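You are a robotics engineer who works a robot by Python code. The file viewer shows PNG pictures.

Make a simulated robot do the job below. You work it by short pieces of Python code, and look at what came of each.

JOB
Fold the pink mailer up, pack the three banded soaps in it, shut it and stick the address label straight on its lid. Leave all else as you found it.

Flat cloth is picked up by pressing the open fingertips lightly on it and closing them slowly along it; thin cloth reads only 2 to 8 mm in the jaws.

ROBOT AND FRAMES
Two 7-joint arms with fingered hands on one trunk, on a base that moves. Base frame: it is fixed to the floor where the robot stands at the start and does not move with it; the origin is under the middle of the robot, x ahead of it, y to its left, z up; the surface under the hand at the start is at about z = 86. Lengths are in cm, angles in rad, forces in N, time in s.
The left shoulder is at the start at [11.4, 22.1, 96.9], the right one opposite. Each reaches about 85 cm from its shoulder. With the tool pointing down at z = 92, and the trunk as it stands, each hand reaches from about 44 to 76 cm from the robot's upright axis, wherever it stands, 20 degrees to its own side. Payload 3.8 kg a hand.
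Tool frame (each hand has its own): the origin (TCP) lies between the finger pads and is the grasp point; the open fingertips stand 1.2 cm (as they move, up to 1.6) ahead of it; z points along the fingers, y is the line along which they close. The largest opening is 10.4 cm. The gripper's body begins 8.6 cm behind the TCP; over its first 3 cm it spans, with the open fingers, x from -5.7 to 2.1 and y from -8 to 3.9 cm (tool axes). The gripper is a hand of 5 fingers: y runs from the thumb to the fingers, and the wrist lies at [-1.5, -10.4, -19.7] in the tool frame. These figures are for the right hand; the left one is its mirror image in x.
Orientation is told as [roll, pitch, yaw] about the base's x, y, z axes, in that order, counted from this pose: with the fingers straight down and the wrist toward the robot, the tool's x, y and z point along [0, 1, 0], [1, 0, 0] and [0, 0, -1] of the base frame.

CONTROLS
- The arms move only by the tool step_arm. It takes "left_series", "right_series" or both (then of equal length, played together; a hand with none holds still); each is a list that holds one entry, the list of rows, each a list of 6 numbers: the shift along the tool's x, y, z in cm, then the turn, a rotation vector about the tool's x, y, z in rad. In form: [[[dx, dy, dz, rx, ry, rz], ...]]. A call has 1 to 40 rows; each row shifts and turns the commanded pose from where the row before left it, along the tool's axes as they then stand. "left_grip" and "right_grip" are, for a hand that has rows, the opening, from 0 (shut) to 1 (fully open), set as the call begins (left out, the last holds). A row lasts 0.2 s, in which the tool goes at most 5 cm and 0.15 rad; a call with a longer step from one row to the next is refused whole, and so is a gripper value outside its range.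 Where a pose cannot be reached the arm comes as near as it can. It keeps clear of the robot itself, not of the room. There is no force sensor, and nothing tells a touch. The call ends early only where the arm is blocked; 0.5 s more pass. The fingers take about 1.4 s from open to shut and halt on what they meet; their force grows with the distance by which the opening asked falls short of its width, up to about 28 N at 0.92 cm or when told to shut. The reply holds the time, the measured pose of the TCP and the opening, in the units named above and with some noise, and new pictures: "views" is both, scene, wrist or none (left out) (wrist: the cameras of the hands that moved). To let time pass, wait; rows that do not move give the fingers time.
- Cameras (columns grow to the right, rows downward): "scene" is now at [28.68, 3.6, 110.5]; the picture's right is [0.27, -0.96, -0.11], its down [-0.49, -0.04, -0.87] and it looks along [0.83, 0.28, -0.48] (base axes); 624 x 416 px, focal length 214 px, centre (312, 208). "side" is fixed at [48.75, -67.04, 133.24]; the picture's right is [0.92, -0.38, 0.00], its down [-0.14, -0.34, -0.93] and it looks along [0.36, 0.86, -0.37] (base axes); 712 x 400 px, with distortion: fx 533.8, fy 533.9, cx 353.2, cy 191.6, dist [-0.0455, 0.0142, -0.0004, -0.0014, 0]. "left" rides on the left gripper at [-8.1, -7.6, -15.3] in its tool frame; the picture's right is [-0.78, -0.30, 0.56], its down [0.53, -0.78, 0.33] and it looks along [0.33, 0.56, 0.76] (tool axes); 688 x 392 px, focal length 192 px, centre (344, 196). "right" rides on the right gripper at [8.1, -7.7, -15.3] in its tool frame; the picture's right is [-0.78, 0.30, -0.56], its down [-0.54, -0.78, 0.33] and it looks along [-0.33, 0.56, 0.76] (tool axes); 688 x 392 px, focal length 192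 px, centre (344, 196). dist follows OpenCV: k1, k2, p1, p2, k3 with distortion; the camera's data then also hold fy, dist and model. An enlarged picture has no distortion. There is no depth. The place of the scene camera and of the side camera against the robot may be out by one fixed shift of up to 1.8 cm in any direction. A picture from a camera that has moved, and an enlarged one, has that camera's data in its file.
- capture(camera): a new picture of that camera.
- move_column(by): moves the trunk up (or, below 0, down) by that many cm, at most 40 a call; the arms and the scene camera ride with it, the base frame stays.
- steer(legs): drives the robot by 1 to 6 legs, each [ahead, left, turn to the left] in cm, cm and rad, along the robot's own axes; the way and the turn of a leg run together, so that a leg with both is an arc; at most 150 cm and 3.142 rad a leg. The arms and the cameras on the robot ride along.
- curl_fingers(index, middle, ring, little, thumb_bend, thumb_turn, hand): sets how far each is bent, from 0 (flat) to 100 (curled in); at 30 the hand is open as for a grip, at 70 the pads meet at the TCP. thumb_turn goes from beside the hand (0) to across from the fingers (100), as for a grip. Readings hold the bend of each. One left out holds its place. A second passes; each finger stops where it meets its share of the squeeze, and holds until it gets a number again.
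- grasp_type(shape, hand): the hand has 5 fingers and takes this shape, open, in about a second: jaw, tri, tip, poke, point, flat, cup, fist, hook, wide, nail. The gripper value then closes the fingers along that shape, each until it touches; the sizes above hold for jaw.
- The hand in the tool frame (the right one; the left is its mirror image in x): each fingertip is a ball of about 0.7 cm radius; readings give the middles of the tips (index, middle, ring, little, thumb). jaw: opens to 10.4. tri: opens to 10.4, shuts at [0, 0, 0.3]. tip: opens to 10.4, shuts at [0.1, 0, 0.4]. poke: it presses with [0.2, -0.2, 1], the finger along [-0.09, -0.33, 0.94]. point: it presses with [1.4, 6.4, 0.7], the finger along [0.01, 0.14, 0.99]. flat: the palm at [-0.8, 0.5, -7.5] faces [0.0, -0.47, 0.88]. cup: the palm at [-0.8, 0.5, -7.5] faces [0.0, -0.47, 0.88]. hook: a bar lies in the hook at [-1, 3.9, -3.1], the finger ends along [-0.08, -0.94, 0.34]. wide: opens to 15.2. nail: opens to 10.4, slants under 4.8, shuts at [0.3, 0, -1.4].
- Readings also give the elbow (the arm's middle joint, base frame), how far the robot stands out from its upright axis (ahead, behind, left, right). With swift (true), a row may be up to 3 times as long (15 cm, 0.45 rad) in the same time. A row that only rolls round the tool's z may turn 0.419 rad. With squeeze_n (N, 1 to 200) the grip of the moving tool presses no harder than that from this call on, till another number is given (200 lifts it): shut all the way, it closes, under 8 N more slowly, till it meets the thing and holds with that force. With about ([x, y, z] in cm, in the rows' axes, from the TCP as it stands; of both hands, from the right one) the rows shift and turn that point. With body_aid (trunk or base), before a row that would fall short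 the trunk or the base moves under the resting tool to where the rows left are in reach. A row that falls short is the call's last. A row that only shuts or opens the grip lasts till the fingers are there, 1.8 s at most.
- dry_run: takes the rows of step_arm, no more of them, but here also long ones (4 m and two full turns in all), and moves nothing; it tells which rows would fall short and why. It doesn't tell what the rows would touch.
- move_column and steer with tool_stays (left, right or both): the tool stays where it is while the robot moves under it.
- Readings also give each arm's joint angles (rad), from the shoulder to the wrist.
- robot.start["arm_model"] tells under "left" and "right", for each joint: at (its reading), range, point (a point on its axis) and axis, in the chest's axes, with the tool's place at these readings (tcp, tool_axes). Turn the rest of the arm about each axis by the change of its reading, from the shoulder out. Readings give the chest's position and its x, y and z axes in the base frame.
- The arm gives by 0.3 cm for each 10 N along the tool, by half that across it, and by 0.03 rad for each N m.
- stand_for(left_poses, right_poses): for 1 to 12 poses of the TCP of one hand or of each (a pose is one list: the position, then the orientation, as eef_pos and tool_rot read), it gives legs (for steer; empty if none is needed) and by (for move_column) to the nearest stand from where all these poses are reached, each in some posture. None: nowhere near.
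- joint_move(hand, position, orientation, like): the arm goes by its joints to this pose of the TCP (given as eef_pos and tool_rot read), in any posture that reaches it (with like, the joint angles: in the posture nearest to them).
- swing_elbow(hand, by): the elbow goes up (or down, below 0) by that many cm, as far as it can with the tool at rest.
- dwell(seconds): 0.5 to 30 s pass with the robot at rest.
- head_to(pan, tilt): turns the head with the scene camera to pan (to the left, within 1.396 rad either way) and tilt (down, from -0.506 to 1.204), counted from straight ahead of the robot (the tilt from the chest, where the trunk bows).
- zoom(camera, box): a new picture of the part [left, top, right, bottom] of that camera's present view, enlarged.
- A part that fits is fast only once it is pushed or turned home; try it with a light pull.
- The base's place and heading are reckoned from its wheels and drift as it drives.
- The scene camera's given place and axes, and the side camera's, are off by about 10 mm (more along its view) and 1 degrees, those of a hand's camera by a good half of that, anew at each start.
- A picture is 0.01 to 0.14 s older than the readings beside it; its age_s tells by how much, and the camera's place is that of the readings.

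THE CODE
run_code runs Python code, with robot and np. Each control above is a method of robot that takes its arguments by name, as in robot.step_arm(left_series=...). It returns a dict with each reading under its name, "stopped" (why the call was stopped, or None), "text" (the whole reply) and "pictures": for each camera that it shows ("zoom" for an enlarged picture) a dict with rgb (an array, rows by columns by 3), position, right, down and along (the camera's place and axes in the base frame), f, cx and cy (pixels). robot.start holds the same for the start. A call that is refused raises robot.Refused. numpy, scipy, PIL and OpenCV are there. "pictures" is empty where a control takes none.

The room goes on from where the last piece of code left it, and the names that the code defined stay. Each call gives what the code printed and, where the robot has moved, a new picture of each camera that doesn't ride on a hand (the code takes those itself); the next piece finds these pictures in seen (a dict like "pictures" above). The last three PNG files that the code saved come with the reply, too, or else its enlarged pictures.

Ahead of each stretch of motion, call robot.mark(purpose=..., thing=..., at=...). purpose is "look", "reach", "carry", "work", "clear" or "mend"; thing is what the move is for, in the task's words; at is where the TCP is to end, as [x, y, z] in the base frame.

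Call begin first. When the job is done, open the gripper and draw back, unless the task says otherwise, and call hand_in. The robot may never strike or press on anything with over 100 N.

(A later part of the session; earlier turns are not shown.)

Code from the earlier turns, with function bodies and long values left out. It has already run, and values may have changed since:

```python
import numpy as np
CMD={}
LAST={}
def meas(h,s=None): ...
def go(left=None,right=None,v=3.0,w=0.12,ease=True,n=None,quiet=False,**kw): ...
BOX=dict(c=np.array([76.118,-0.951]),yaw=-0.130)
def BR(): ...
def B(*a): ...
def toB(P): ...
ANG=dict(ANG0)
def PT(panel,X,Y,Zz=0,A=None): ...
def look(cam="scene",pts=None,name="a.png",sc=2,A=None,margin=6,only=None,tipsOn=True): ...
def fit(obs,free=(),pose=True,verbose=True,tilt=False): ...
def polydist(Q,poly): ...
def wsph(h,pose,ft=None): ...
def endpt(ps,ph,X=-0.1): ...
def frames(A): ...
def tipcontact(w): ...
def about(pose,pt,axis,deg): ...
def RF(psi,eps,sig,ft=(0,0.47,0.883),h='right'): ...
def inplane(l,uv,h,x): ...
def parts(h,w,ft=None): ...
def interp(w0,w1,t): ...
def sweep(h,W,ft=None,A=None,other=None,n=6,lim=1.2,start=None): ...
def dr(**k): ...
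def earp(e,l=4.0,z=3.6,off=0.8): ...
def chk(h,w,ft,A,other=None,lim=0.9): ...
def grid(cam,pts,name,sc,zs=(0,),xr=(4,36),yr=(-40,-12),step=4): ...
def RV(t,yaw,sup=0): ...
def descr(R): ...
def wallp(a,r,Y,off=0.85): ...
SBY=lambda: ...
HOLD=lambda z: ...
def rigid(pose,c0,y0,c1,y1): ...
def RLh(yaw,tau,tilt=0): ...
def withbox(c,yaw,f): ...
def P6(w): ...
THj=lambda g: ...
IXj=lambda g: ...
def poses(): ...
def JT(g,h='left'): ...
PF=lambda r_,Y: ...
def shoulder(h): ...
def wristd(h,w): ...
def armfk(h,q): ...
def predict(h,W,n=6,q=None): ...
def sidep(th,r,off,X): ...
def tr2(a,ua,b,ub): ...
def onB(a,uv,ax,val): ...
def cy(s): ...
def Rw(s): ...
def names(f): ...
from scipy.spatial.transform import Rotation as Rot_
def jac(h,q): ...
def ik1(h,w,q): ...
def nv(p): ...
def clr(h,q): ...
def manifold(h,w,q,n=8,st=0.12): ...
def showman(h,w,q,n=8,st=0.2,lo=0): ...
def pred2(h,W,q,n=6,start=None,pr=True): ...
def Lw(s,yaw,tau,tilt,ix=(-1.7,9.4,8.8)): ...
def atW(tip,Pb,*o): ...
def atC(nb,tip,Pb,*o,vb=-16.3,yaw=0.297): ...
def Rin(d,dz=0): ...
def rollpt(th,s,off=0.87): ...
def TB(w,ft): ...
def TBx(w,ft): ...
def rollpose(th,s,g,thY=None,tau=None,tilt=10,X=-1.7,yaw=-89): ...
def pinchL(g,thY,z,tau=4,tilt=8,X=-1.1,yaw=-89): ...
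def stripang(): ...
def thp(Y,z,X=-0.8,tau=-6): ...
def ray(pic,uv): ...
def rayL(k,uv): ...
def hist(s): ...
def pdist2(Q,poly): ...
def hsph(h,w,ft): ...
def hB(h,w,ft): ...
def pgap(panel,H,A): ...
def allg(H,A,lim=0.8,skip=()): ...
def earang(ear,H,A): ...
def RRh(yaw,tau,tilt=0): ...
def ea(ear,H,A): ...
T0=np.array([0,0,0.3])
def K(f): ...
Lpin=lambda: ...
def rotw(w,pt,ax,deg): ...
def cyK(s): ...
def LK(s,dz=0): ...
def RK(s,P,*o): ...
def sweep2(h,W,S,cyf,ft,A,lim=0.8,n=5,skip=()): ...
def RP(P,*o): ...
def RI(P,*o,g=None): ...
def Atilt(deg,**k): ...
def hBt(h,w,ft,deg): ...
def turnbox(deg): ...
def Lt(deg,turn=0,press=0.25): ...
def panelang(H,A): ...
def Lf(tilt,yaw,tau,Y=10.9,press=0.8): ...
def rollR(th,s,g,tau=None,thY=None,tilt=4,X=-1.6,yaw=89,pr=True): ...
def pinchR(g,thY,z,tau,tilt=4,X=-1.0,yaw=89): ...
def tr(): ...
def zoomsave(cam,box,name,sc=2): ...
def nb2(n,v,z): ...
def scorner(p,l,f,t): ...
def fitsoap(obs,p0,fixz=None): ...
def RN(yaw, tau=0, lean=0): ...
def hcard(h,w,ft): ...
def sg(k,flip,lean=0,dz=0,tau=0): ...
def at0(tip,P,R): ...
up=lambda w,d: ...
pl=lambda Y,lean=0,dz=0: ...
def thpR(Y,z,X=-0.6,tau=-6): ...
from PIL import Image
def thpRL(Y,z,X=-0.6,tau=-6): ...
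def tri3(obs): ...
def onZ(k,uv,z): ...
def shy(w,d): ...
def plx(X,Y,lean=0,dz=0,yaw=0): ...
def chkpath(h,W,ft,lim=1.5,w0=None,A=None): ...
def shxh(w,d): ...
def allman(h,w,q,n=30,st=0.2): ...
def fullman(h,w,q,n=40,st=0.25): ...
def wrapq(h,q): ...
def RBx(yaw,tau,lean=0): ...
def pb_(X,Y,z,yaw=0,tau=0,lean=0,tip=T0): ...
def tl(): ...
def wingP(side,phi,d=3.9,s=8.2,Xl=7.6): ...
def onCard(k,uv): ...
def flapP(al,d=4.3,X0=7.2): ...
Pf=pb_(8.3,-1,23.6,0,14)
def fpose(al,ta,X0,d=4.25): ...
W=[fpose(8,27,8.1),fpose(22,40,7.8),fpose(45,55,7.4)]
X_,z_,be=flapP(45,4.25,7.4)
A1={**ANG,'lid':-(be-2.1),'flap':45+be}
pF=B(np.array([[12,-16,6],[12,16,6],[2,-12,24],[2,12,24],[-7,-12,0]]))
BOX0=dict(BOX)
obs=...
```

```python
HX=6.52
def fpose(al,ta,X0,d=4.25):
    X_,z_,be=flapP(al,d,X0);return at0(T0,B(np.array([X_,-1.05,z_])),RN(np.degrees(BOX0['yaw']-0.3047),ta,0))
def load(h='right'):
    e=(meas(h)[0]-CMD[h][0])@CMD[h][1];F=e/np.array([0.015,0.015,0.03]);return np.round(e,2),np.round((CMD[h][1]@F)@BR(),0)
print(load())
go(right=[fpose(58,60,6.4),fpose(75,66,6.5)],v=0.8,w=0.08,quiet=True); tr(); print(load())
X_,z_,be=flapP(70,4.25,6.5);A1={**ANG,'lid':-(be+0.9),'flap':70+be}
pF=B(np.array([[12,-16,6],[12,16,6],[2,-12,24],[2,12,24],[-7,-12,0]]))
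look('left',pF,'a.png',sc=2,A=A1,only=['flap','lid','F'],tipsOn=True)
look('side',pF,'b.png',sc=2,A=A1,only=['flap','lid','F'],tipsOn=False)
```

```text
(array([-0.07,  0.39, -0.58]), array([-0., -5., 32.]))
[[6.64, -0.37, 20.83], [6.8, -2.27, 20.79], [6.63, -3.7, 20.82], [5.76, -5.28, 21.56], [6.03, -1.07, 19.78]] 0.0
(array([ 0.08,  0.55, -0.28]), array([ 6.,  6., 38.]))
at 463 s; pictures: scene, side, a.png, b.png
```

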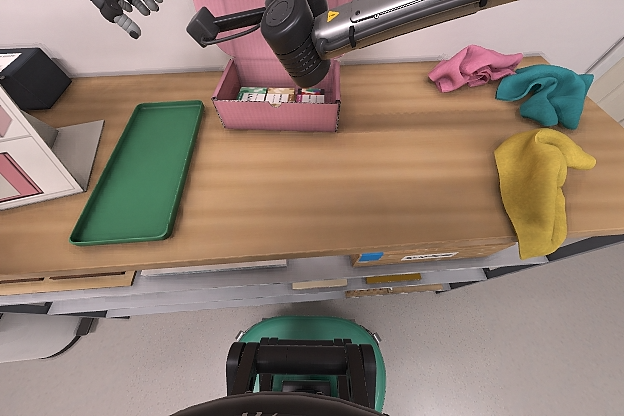

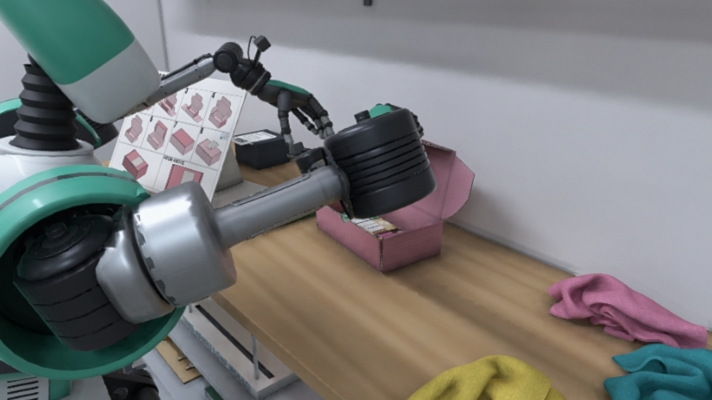

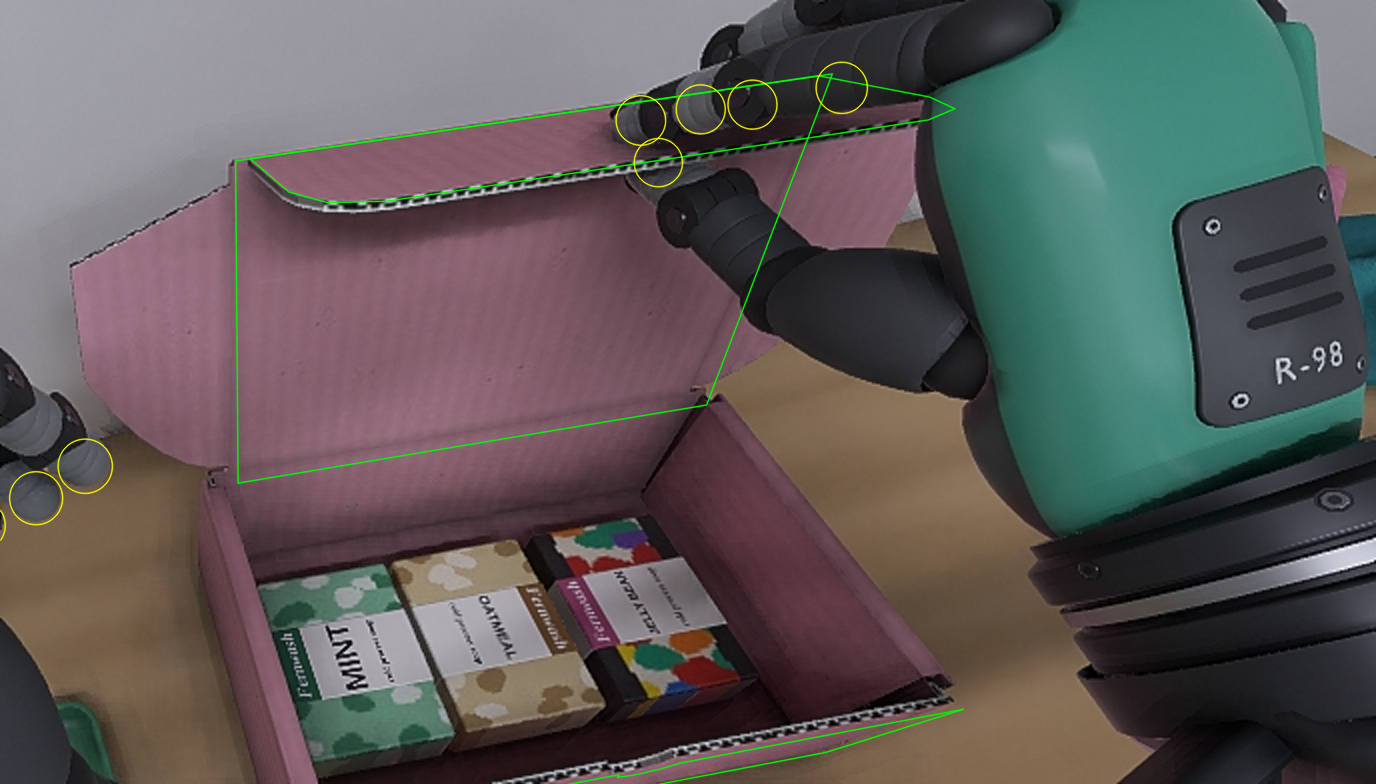

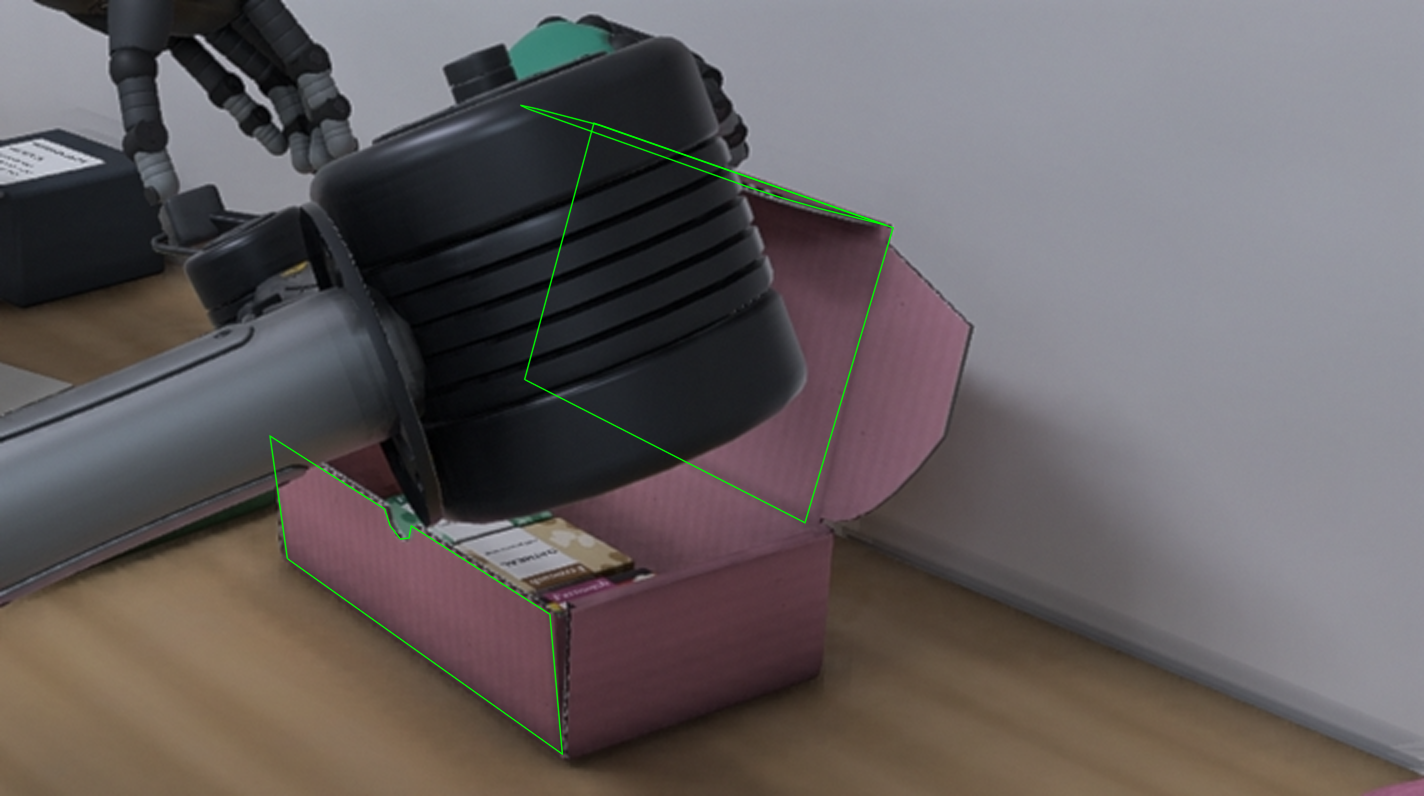

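```python
print(LAST['right_fingertips'])
RF0=lambda ta: RN(np.degrees(BOX0['yaw']-0.3047),ta,0)
def fball(al,ta,d,gap,dz=-0.55):
    a_=np.radians(al);be=np.arcsin(d*np.sin(a_)/12.9)
    c_=np.array([HX,6.48+12.9*np.cos(be)+d*np.cos(a_)])+0.7*np.array([np.cos(a_),np.sin(a_)])
    return at0(np.array([-0.25,0.65+gap/2,0.38]),B(np.array([c_[0],-1.3,c_[1]+dz])),RF0(ta))
print(np.round(toB(fball(70,66,4.27,0)[0])-toB(CMD['right'][0]),2))
W=[fball(76,68,4.25,1.6),fball(90,72,4.15,1.6),fball(103,75,4.05,1.6)]
q=pred2('right',W+[fball(125,78,3.9,1.6)],np.array(LAST['right_joint angles']))
print(allg(hB('right',fball(125,78,3.9,1.6),JT(0.16,'right')),ANG,4,skip=('flap','lid')))
go(right=W,v=0.7,w=0.08,quiet=True,right_grip=1.6/15.2); tr(); print(load(),LAST['right_fingertips'])
A1={**ANG,'lid':-18.7,'flap':103+17.8}
look('left',pF,'a.png',sc=2,A=A1,only=['flap','lid','F'],tipsOn=True)
look('scene',B(np.array([[12,-12,6],[12,12,6],[2,-12,20],[2,12,20]])),'b.png',sc=2,A=A1,only=['flap','lid'],tipsOn=False)
```

```text
[[0.58, 0.46, 0.39], [-1.32, 0.38, 0.31], [-2.72, 0.26, -0.03], [-4.17, 0.51, -1.31], [-0.03, -0.78, 0.16]]
[-0.11 -0.05 -0.07]
0 el [ 61.1 -42.4 115.5] wr [ 73.3 -14.5 102.8] [ 2.06  0.33 -2.04  1.78 -0.18 -1.39  2.06] clr [9. 9. 9. 9.] 
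1 el [ 61.6 -41.8 114.3] wr [ 73.5 -14.5 100.2] [ 2.02  0.31 -2.08  1.75 -0.28 -1.44  2.11] clr [9. 9. 9. 9.] 
2 el [ 61.9 -41.2 113.4] wr [ 73.6 -14.5  98.1] [ 1.99  0.29 -2.11  1.73 -0.35 -1.49  2.15] clr [9.  7.9 9.  9. ] 
3 el [ 62.3 -40.6 112.2] wr [ 73.7 -14.4  95.7] [ 1.95  0.26 -2.14  1.69 -0.42 -1.54  2.19] clr [9.  5.5 9.  9. ] 
{'F': (3.2, 'wrist')}
[[6.16, -0.51, 18.98], [6.51, -2.09, 18.95], [6.29, -3.83, 19.07], [5.32, -5.41, 19.27], [5.31, -1.23, 15.63]] 2.17
(array([ 0.  ,  0.51, -0.31]), array([-1.,  0., 35.])) [[0.57, 1.88, 0.37], [-1.05, 1.89, 0.5], [-2.74, 1.89, 0.02], [-4.17, 1.8, -1.17], [-0.04, -1.6, 0.28]]
at 465 s; pictures: scene, side, a.png, b.png
```

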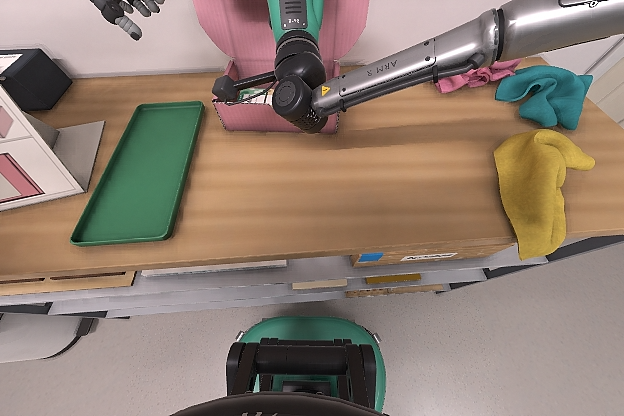

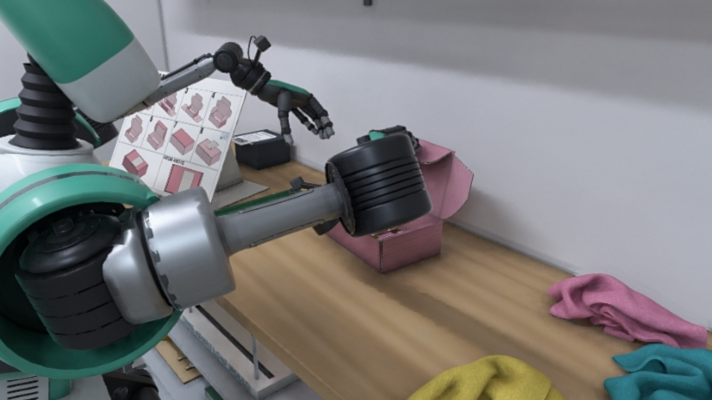

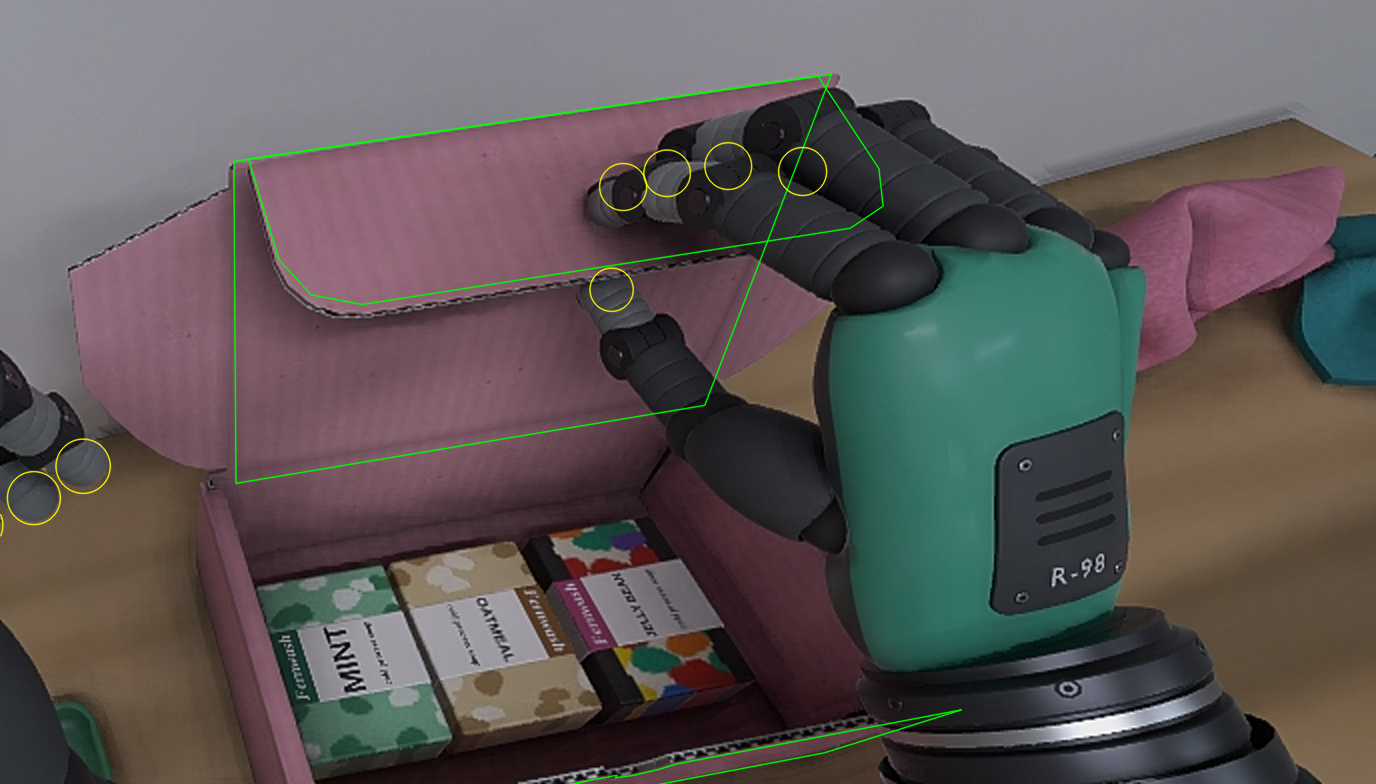

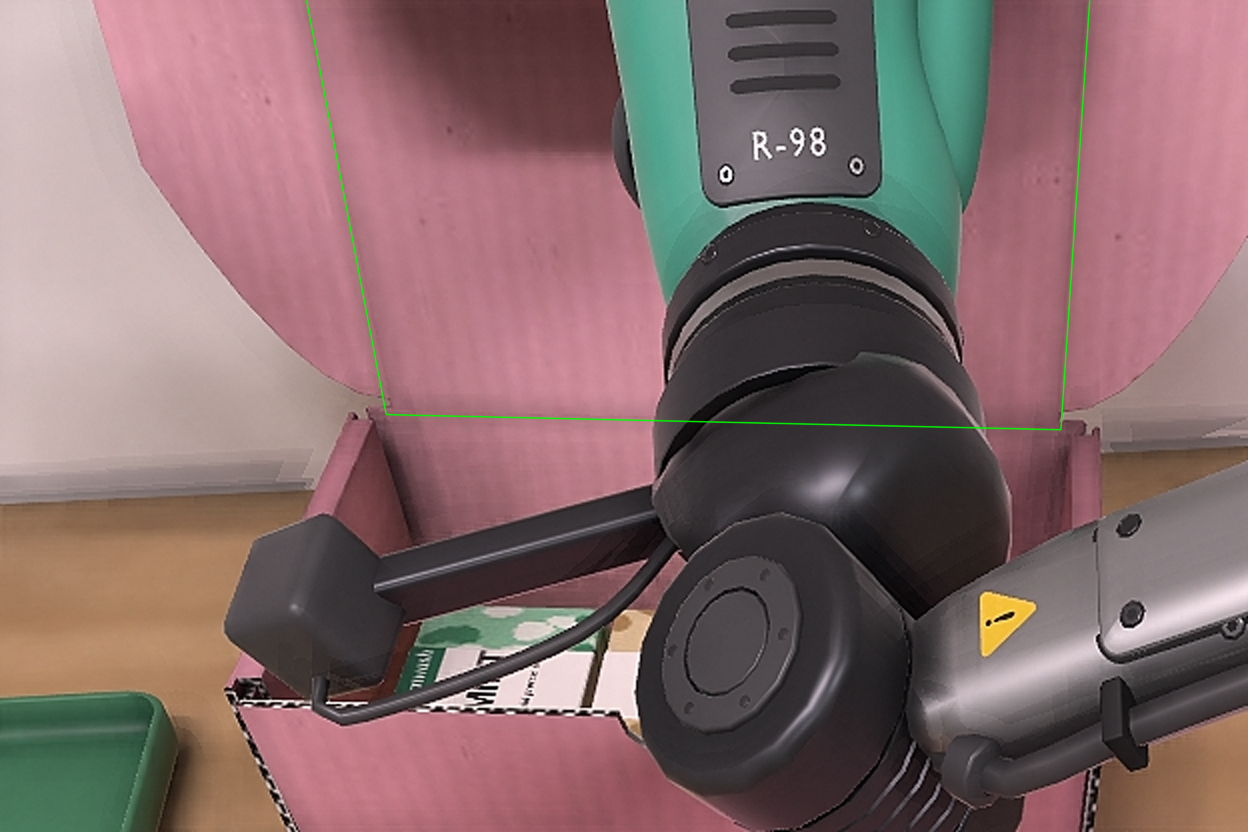

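```python
go(right=[fball(113,76,3.95,2.3),fball(123,77,3.85,2.3)],v=0.5,w=0.08,quiet=True); tr(); print(load(),LAST['right_fingertips'])
A1={**ANG,'lid':-15.4,'flap':123+14.5}
look('left',pF,'a.png',sc=2,A=A1,only=['flap','lid','F'],tipsOn=True)
look('side',pF,'b.png',sc=2,A=A1,only=['flap','lid','F'],tipsOn=False)
```

```text
[[5.9, -0.26, 16.97], [6.14, -1.97, 17.12], [5.84, -3.61, 17.23], [5.1, -5.26, 17.74], [5.19, -1.07, 14.12]] 1.71
(array([ 0.15,  0.47, -0.17]), array([ 0., 10., 32.])) [[0.67, 1.36, 0.45], [-1.05, 1.51, 0.42], [-2.64, 1.51, -0.12], [-4.17, 1.8, -1.17], [-0.04, -1.6, 0.28]]
at 466 s; pictures: scene, side, a.png, b.png
```

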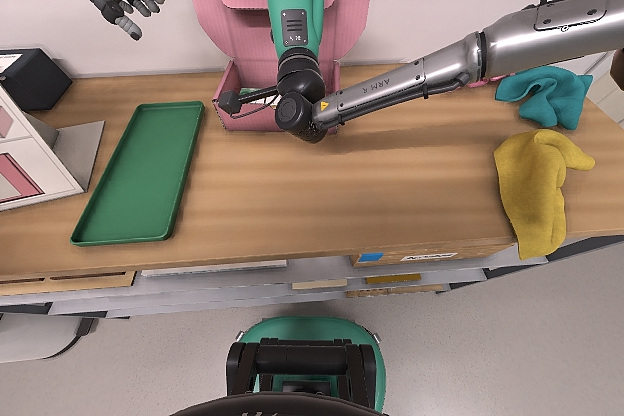

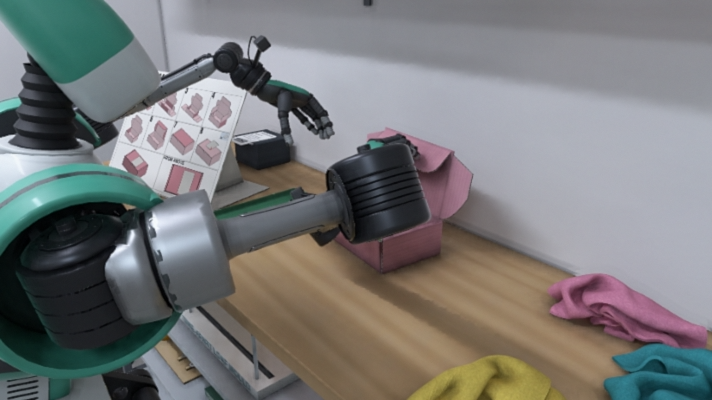

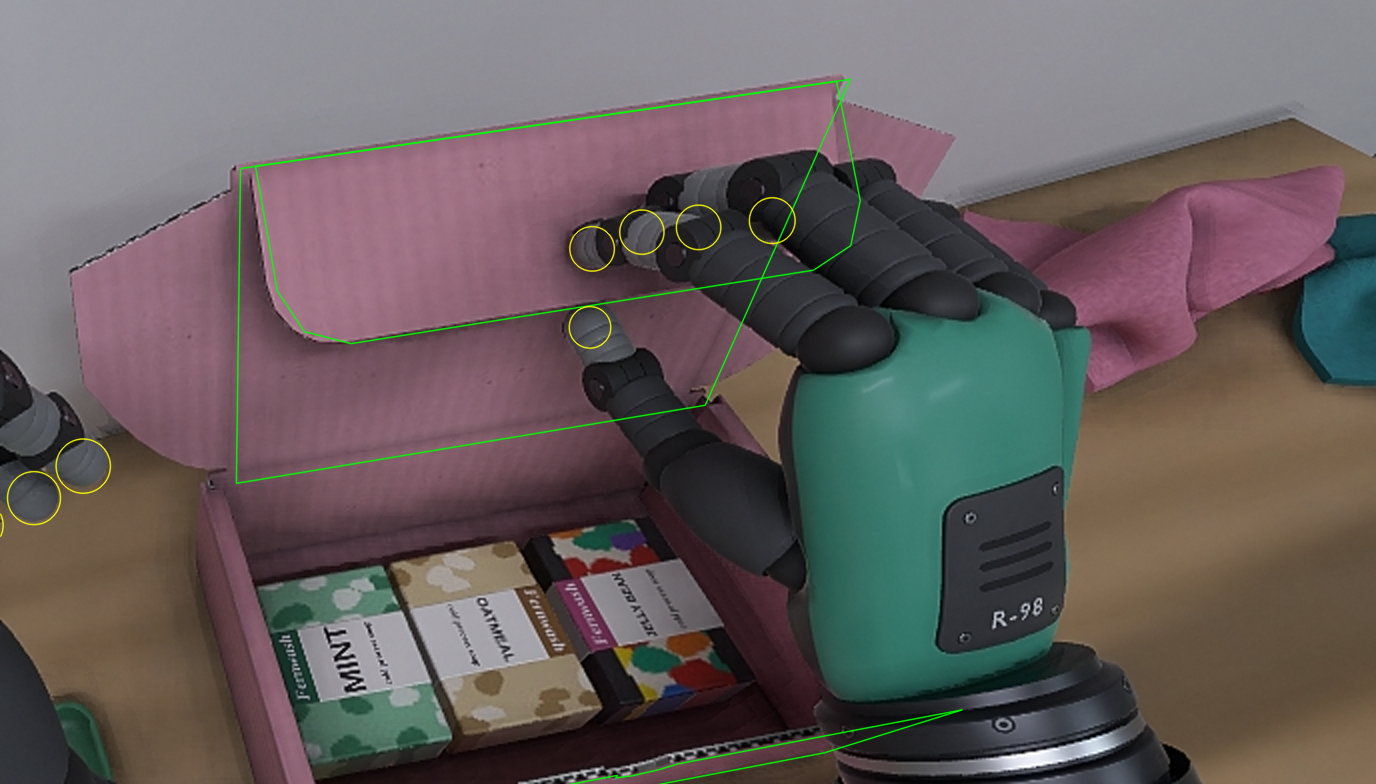

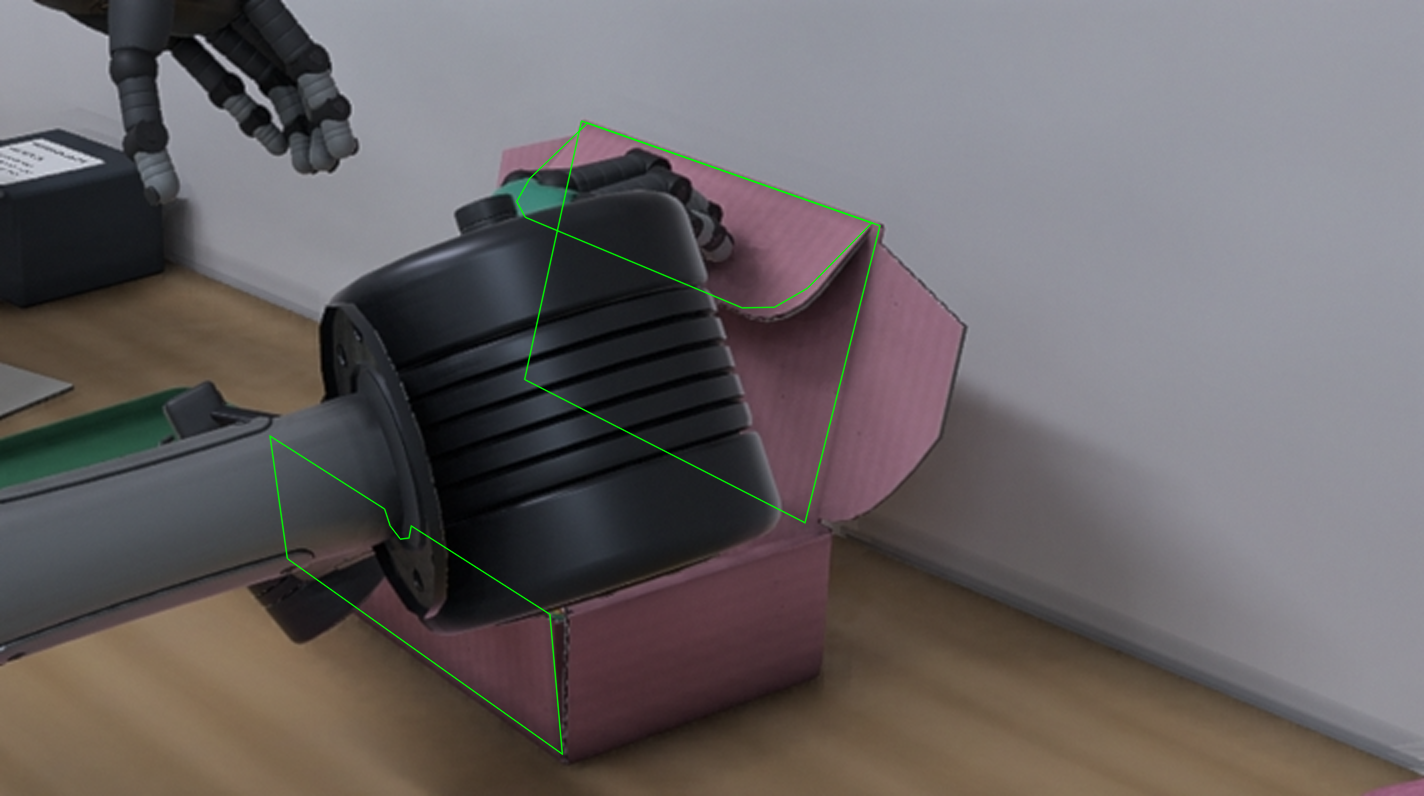

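```python
go(right=[fball(130,77,3.85,2.0)],v=0.4,w=0.08,quiet=True); tr(); print(load(),LAST['right_fingertips'])
A1={**ANG,'lid':-14.1,'flap':130+13.2}
look('left',pF,'a.png',sc=2,A=A1,only=['flap','lid','F'],tipsOn=True)
W=[fball(112,75,3.95,1.8,-0.3),fball(92,70,4.1,1.7,-0.1),fball(72,64,4.25,1.6,0),fball(58,58,4.3,1.6,0.2)]
go(right=W,v=0.9,w=0.1,quiet=True); tr(); print(load())
A1={**ANG,'lid':-10,'flap':80}
look('left',pF,'b.png',sc=2,A=A1,only=['flap','lid','F'],tipsOn=True)
look('side',pF,'c.png',sc=2,A=A1,only=[],tipsOn=False)
```

```text
[[5.9, -0.32, 16.56], [6.05, -2.05, 16.39], [5.86, -3.68, 16.82], [5.12, -5.33, 17.33], [5.2, -1.13, 13.71]] 1.71
(array([ 0.07,  0.29, -0.09]), array([ 1.,  5., 19.])) [[0.67, 1.36, 0.45], [-1.06, 1.18, 0.39], [-2.64, 1.51, -0.12], [-4.17, 1.8, -1.17], [-0.04, -1.6, 0.28]]
[[6.92, -0.5, 21.92], [7.21, -2.28, 22.01], [6.93, -3.79, 22.25], [6.41, -5.41, 23.05], [5.27, -1.39, 19.42]] 1.73
(array([-0.08,  0.07,  0.06]), array([ 5., -4.,  3.]))
at 469 s; pictures: scene, side, a.png, b.png, c.png
```

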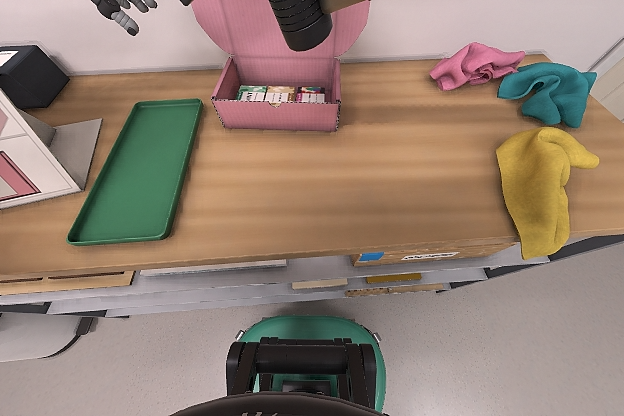

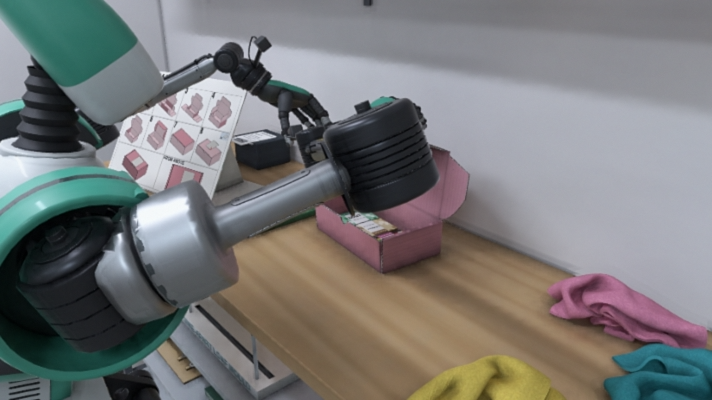

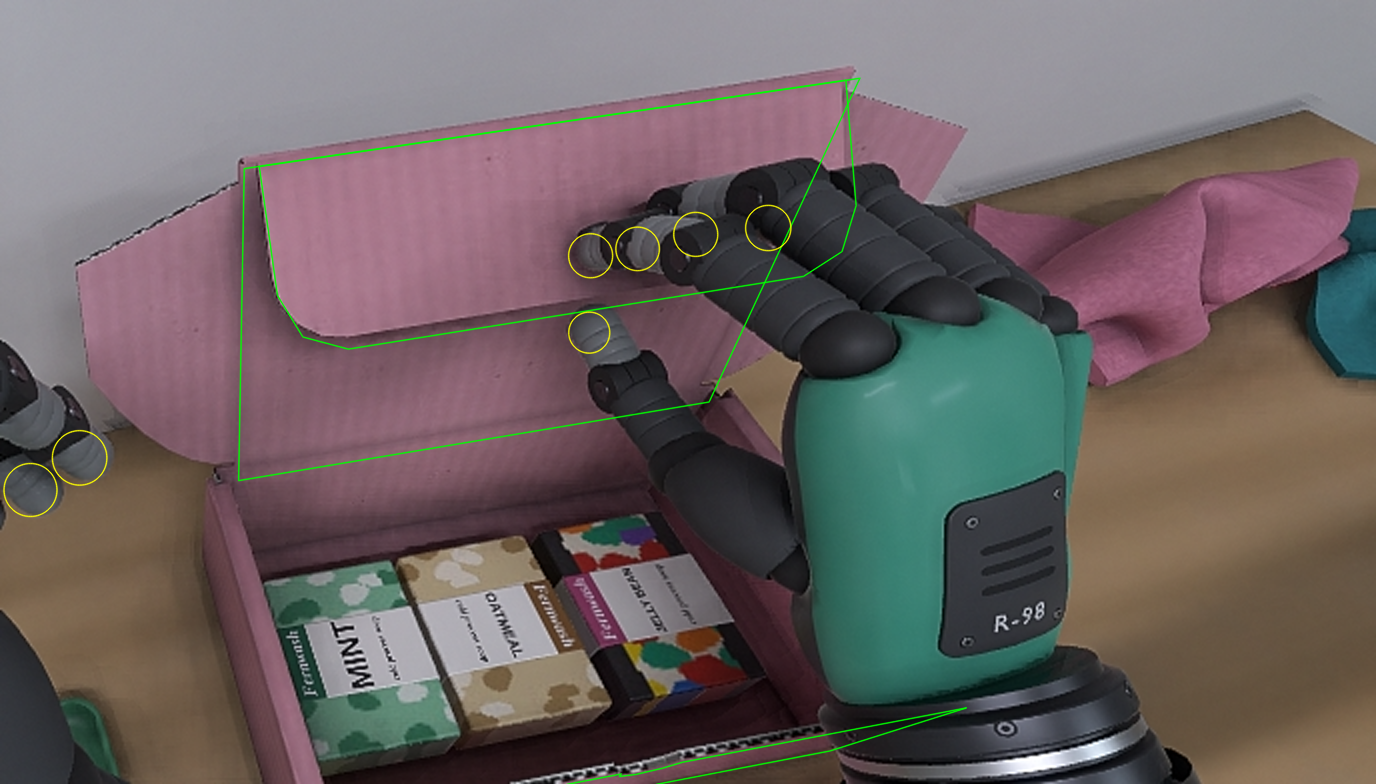

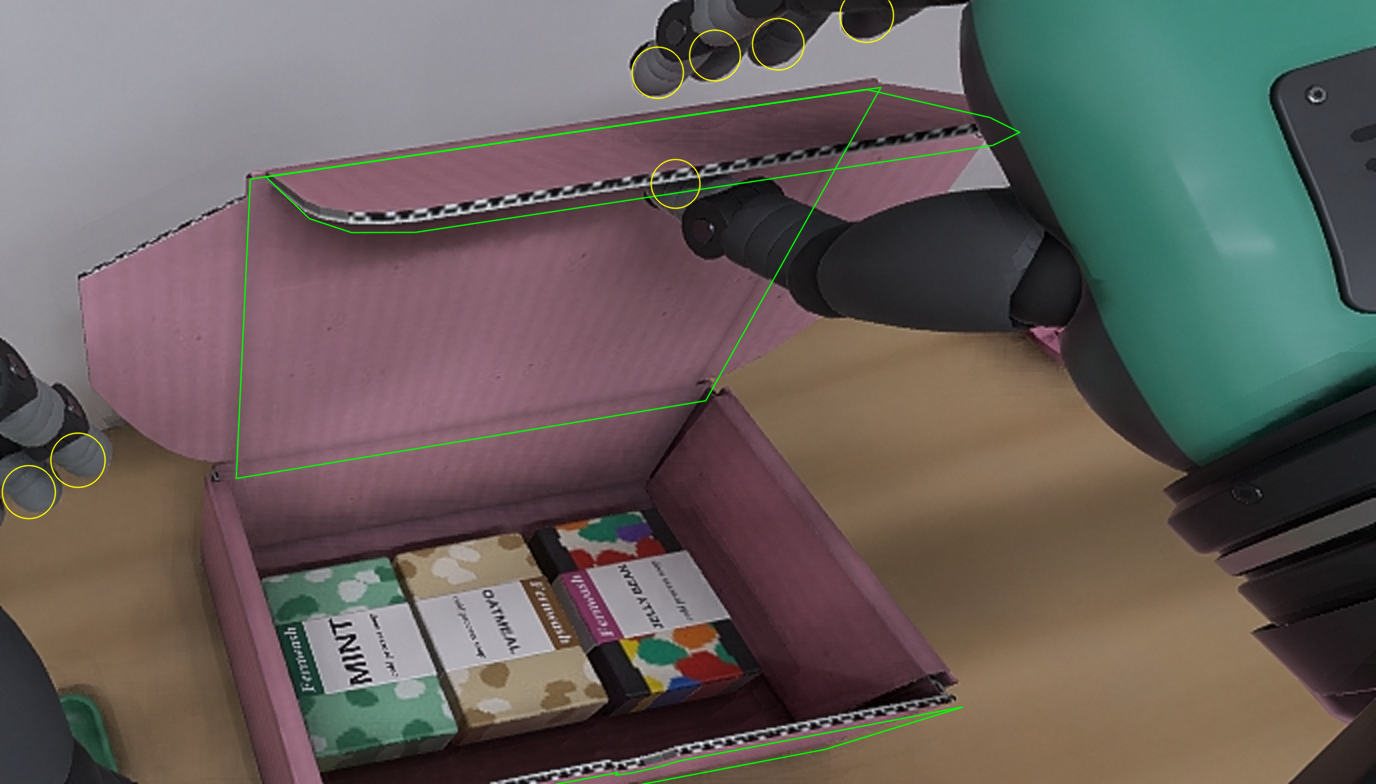

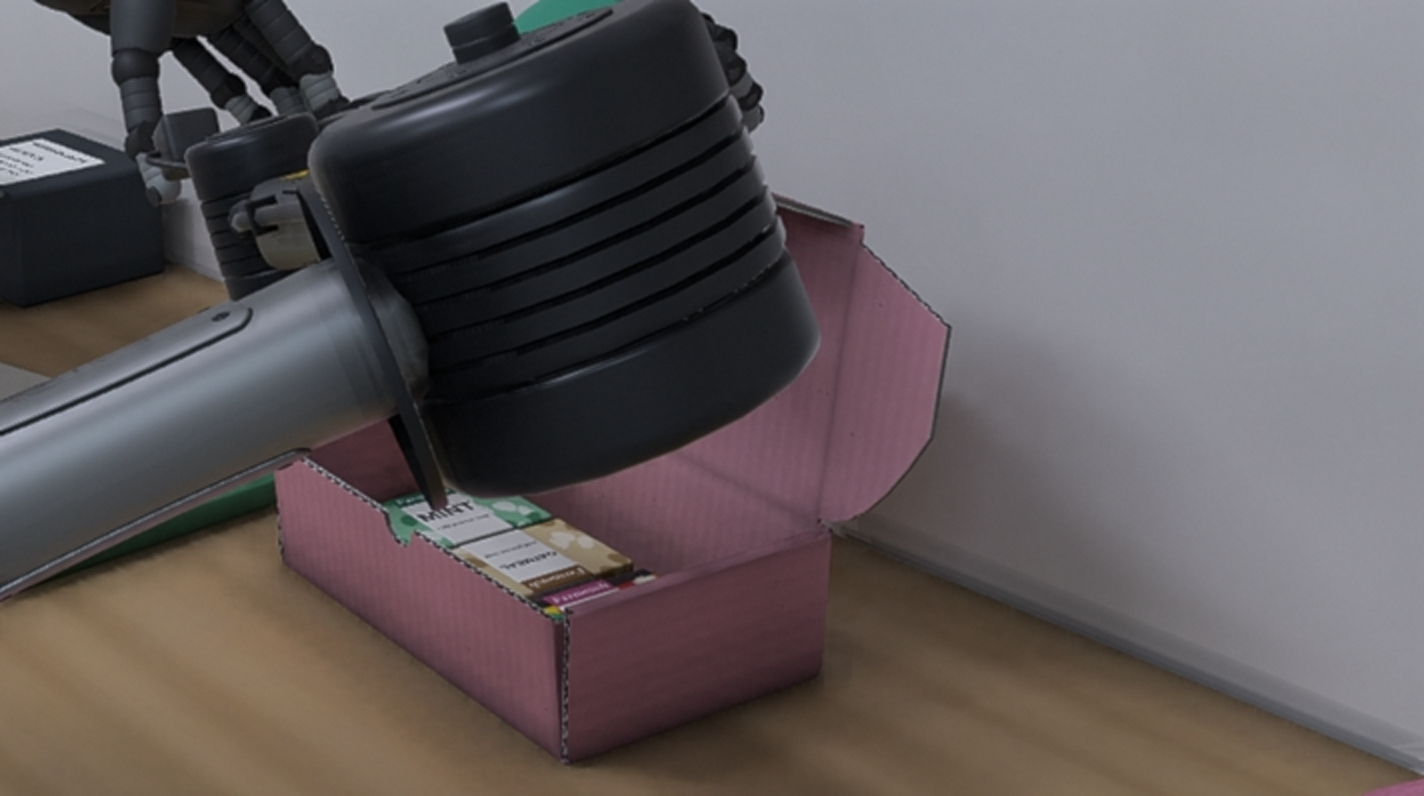

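```python
look('scene',B(np.array([[-7.5,-12,0],[-7.5,13,7],[9,13,9],[9,-12,9],[-7.5,13,0]])),'a.png',sc=2,only=[],tipsOn=False)
```

```text
at 469 s; pictures: a.png
```

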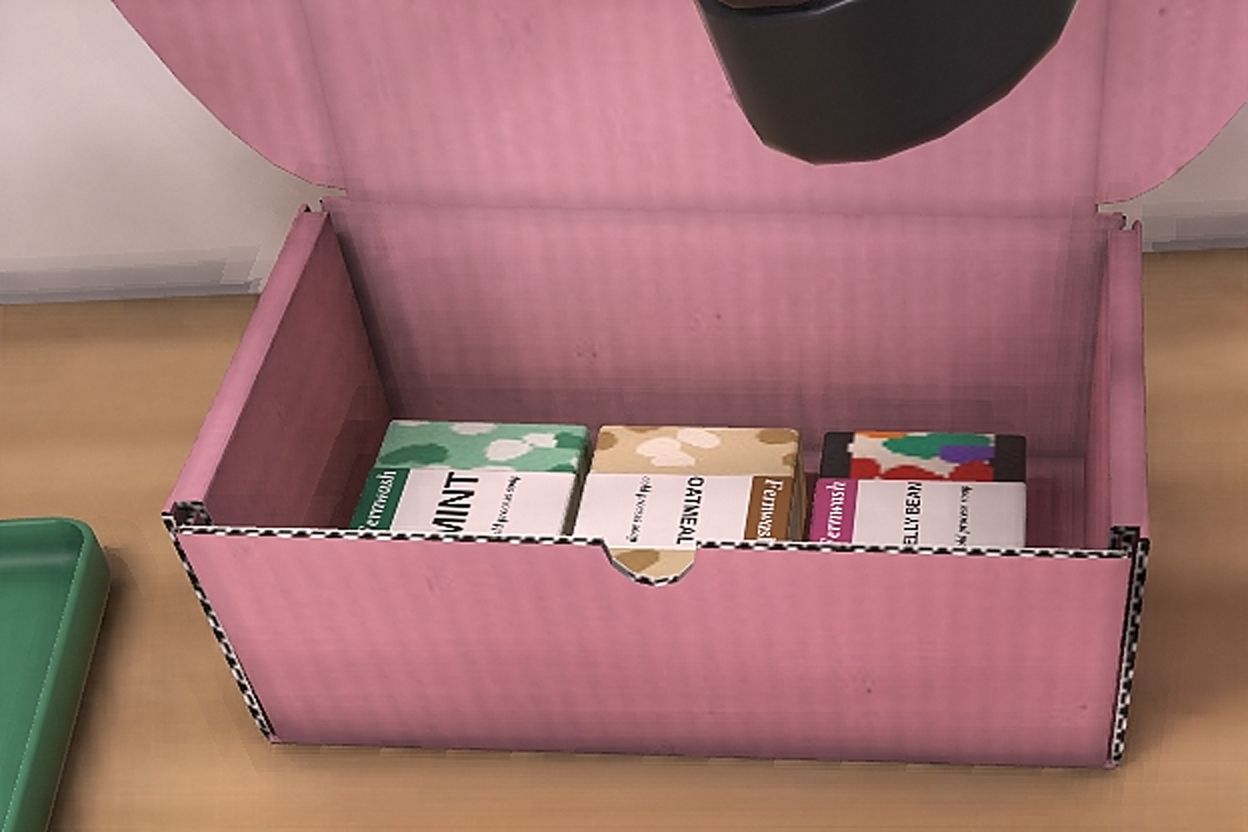

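```python
obs=[('a',(272,741),'oL',-6.8,11.33),('a',(1116,766),'oR',-6.8,-11.33),('a',(167,517),'oL',-6.8,17.8),('a',(1144,541),'oR',-6.8,-17.8),
('a',(180,531),'F',-13.1,11.0),('a',(1127,554),'F',-13.1,-11.0),('a',(652,581),'F',-12.05,0),('a',(1138,224),'oR',6.8,-17.8),('a',(305,207),'oL',6.8,17.8),
('b',(248,177),'lid',26,10.2),('b',(877,81),'lid',26,-10.2),('b',(80,277),'wL',23.4,15.75),('b',(90,384),'wL',18.8,15.75),('b',(400,217),'flap',31.9,7.3),
('b',(950,698),'F',-13.1,-11),('b',(708,381),'Bk',13.1,-11),('b',(213,467),'Bk',13.1,11),('c',(862,226),'lid',26,-10.2),('c',(950,326),'wR',23.4,-15.75),('c',(566,762),'oR',-6.8,-11.33),('c',(822,675),'oR',6.8,-11.33),('c',(820,522),'Bk',13.1,-11)]
ANG['lid']=-10;ANG['flap']=78
fit(obs,free=('lid','flap','Bk'))
print(nv(np.r_[BOX['c'],0]),np.round(PT('lid',13.1,0),2),np.round(PT('lid',26,0),2),np.round(PT('wL',21.3,14.1),2))
def Astate(theta,phi,psi=78):
    "theta: lid elevation above horizontal (front); phi: wings"
    return {**ANG,'lid':(90-theta)+(90-ANG['Bk']),'wL':phi,'wR':phi,'flap':psi}
print(np.round(PT('lid',26,0,0,Astate(90,0)),2),np.round(PT('wL',21.3,14.1,0,Astate(90,90)),2),np.round(PT('wR',21.3,-14.1,0,Astate(90,90)),2),np.round(PT('wL',21.3,14.1,-1,Astate(90,90)),2))
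```

```text
BOX [89.04 16.7 ] 0.1804 {'lid': -2.4, 'flap': 77.5, 'Bk': 85.2} res [0.22 0.08 0.15 0.12 0.24 0.13 0.12 0.19 0.2  0.11 0.12 0.21 0.13 0.61 0.42 0.28 0.13 0.17 0.21 0.19 0.37 0.38]
[ 89.954 -10.785   0.   ] [7.16 0.   6.46] [ 8.77  0.   19.26] [ 8.18 14.1  14.59]
[ 7.16  0.   19.36] [ 3.26 10.2  14.66] [  3.26 -10.2   14.66] [ 3.26 11.2  14.66]
at 469 s; pictures: none, as the robot has not moved
```

```python
SD={'left':1,'right':-1};WN={'left':'wL','right':'wR'};LEAN=42
def wpinch(h,theta,phi,yaw,d=4.35,s=8.3,tau=0):
    sd=SD[h];P_=PT(WN[h],13.1+s,sd*(10.2+d),0,Astate(theta,phi))
    return at0(T0,B(P_),RBx(sd*yaw,tau,sd*LEAN))
def wpush(h,theta,phi,yaw,d,g,s=8.3,tau=0,pen=0.0,lean=None):
    sd=SD[h];P_=PT(WN[h],13.1+s,sd*(10.2+d),-0.8+pen,Astate(theta,phi))
    return at0(JT(g/10.4,h)[0],B(P_),RBx(sd*yaw,tau,sd*(LEAN if lean is None else lean)))
def handgap(wl,wr,fl,fr):
    Cl,Rl,Nl=wsph('left',wl,fl);Cr,Rr_,Nr=wsph('right',wr,fr);D_=np.linalg.norm(Cl[:,None]-Cr[None],axis=2)-Rl[:,None]-Rr_[None];i=np.unravel_index(D_.argmin(),D_.shape);return round(float(D_.min()),1),str(Nl[i[0]])
SA=[(97,0,10),(96,12,28),(95,35,46),(94,60,55)]
SB=[(94,66,55,3.85),(93,88,55,3.65),(93,112,55,3.4),(93,100,35,3.25),(92,95,10,3.0),(88,94,0,2.9),(65,94,0,2.9),(45,94,0,2.9),(32,94,0,2.9)]
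G2=3.6
for t_,ph,yw in SA:
    wl,wr=wpinch('left',t_,ph,yw),wpinch('right',t_,ph,yw)
    print(t_,ph,yw,allg(hB('left',wl,JT(0.03)),Astate(t_,ph),1.0),handgap(wl,wr,JT(0.03),JT(0.03,'right')),hcard('left',wl,JT(0.03)))
for t_,ph,yw,d in SB:
    wl,wr=wpush('left',t_,ph,yw,d,G2),wpush('right',t_,ph,yw,d,G2)
    H_=hB('left',wl,JT(G2/10.4));m=H_[2]=='thumb'
    print(t_,ph,yw,allg(H_,Astate(t_,ph),1.0),'thumb',round(pgap('wL',(H_[0][m],H_[1][m],H_[2][m]),Astate(t_,ph))[0],1),handgap(wl,wr,JT(G2/10.4),JT(G2/10.4,'right')))
for h in ('left','right'):
    W=[wpinch(h,*a_) for a_ in SA]+[wpush(h,*a_,G2) for a_ in SB]
    pred2(h,[W[i] for i in (0,3,6,9,12)],np.array(LAST[h+'_joint angles']),n=12)
```

```text
97 0 10 {'wL': (0.0, 'middle')} (27.2, 'index') ('wrist', 7.6)
96 12 28 {'wL': (-0.1, 'middle')} (24.5, 'cam') ('wrist', 10.0)
95 35 46 {'wL': (-0.0, 'middle')} (16.6, 'cam') ('wrist', 15.2)
94 60 55 {'wL': (0.0, 'index')} (10.8, 'cam') ('palm', 17.8)
94 66 55 {'wL': (0.0, 'index')} thumb 3.3 (7.5, 'cam')
93 88 55 {'wL': (0.0, 'index')} thumb 2.6 (4.7, 'cam')
93 112 55 {'wL': (0.0, 'index')} thumb 2.0 (1.8, 'cam')
93 100 35 {'wL': (0.0, 'index')} thumb 1.9 (11.8, 'cam')
92 95 10 {'wL': (0.0, 'index')} thumb 1.9 (19.4, 'thumb')
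88 94 0 {'wL': (0.0, 'index')} thumb 2.1 (20.4, 'index')
65 94 0 {'wL': (0.0, 'index')} thumb 1.8 (20.4, 'index')
45 94 0 {'wL': (0.0, 'index')} thumb 1.6 (20.4, 'index')
32 94 0 {'F': (1.0, 'thumb'), 'eFL': (1.0, 'thumb'), 'oL': (0.3, 'middle'), 'sL': (0.3, 'middle'), 'iL': (0.8, 'middle'), 'wL': (0.0, 'index')} thumb 1.8 (20.4, 'index')
0 el [ 60.5  29.4 103.9] wr [ 88.7  16.6 115. ] [ 1.47  0.84 -0.9   1.4   1.42 -1.02  0.81] clr [9.  9.  0.9 9. ] 
1 el [ 60.8  29.  104.2] wr [ 77.7   3.  115.3] [ 1.5   0.83 -1.05  1.9   0.64 -1.5   2.05] clr [9.  9.  1.6 9. ] 
2 el [ 62.3  26.9 103.8] wr [ 75.5  -1.3 114.9] [ 1.51  0.74 -1.08  1.95  0.59 -1.6   2.14] clr [9.  9.  7.8 9. ] 
3 el [ 57.7  32.3 103.8] wr [ 84.2  15.9 114.6] [ 1.42  0.97 -0.92  1.64  1.57 -1.01  0.76] clr [9.  9.  2.8 9. ] 
4 el [ 52.7  35.9 103.1] wr [ 78.9  16.6 108.3] [ 1.23  1.17 -0.93  1.89  1.55 -0.82  0.81] clr [9.  9.  2.8 9. ] 
0 el [ 53.8 -54.1 114.9] wr [ 82. -37. 115.] [ 2.1   0.82 -1.83  1.57  1.51 -0.65  1.33] clr [9. 9. 9. 9.] 
1 el [ 56.9 -48.6 119.3] wr [ 74.6 -21.1 115.3] [ 2.24  0.58 -1.89  1.83  0.97 -1.38  2.6 ] clr [9. 9. 9. 9.] 
2 el [ 58.6 -45.4 119.6] wr [ 73.6 -16.5 114.9] [ 2.22  0.46 -1.87  1.81  0.99 -1.44  2.68] clr [9. 9. 9. 9.] 
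3 el [ 51.9 -55.6 115.5] wr [ 77.8 -35.3 114.6] [ 2.16  0.89 -1.87  1.77  1.59 -0.6   1.25] clr [9. 9. 9. 9.] 
4 el [ 49.6 -57.7 113.5] wr [ 72.5 -34.6 108.3] [ 2.12  1.01 -1.96  2.02  1.23 -0.53  1.55] clr [9. 9. 9. 9.]
at 469 s; pictures: none, as the robot has not moved
```

```python
def plane(k,a_,b_):
    p_,d1=rayL(k,a_);_,d2=rayL(k,b_);n_=np.cross(d1,d2);n_/=np.linalg.norm(n_);return n_,n_@p_
n1,c1_=plane('f',(0,38),(1376,84));n2,c2_=plane('s',(553,0),(305,778))
for z_ in (86.3,100,112): print(nv(np.linalg.solve(np.array([n1,n2,[0,0,1]]),[c1_,c2_,z_])).round(1))
print(np.degrees(np.arccos(abs(n1@n2))))
r=robot.capture(camera='left');Image.fromarray(r['pictures']['left']['rgb']).resize((1376,784),Image.LANCZOS).save('b.png')
look('scene',np.array([nb2(71,24,86),nb2(80,24,105),nb2(90,27,86)]),'a.png',sc=2,only=[],tipsOn=False)
```

```text
[71.3 23.7 86.3]
[ 79.1  25.7 100. ]
[ 85.9  27.4 112. ]
9.330902024307624
at 469 s; pictures: b.png, a.png
```

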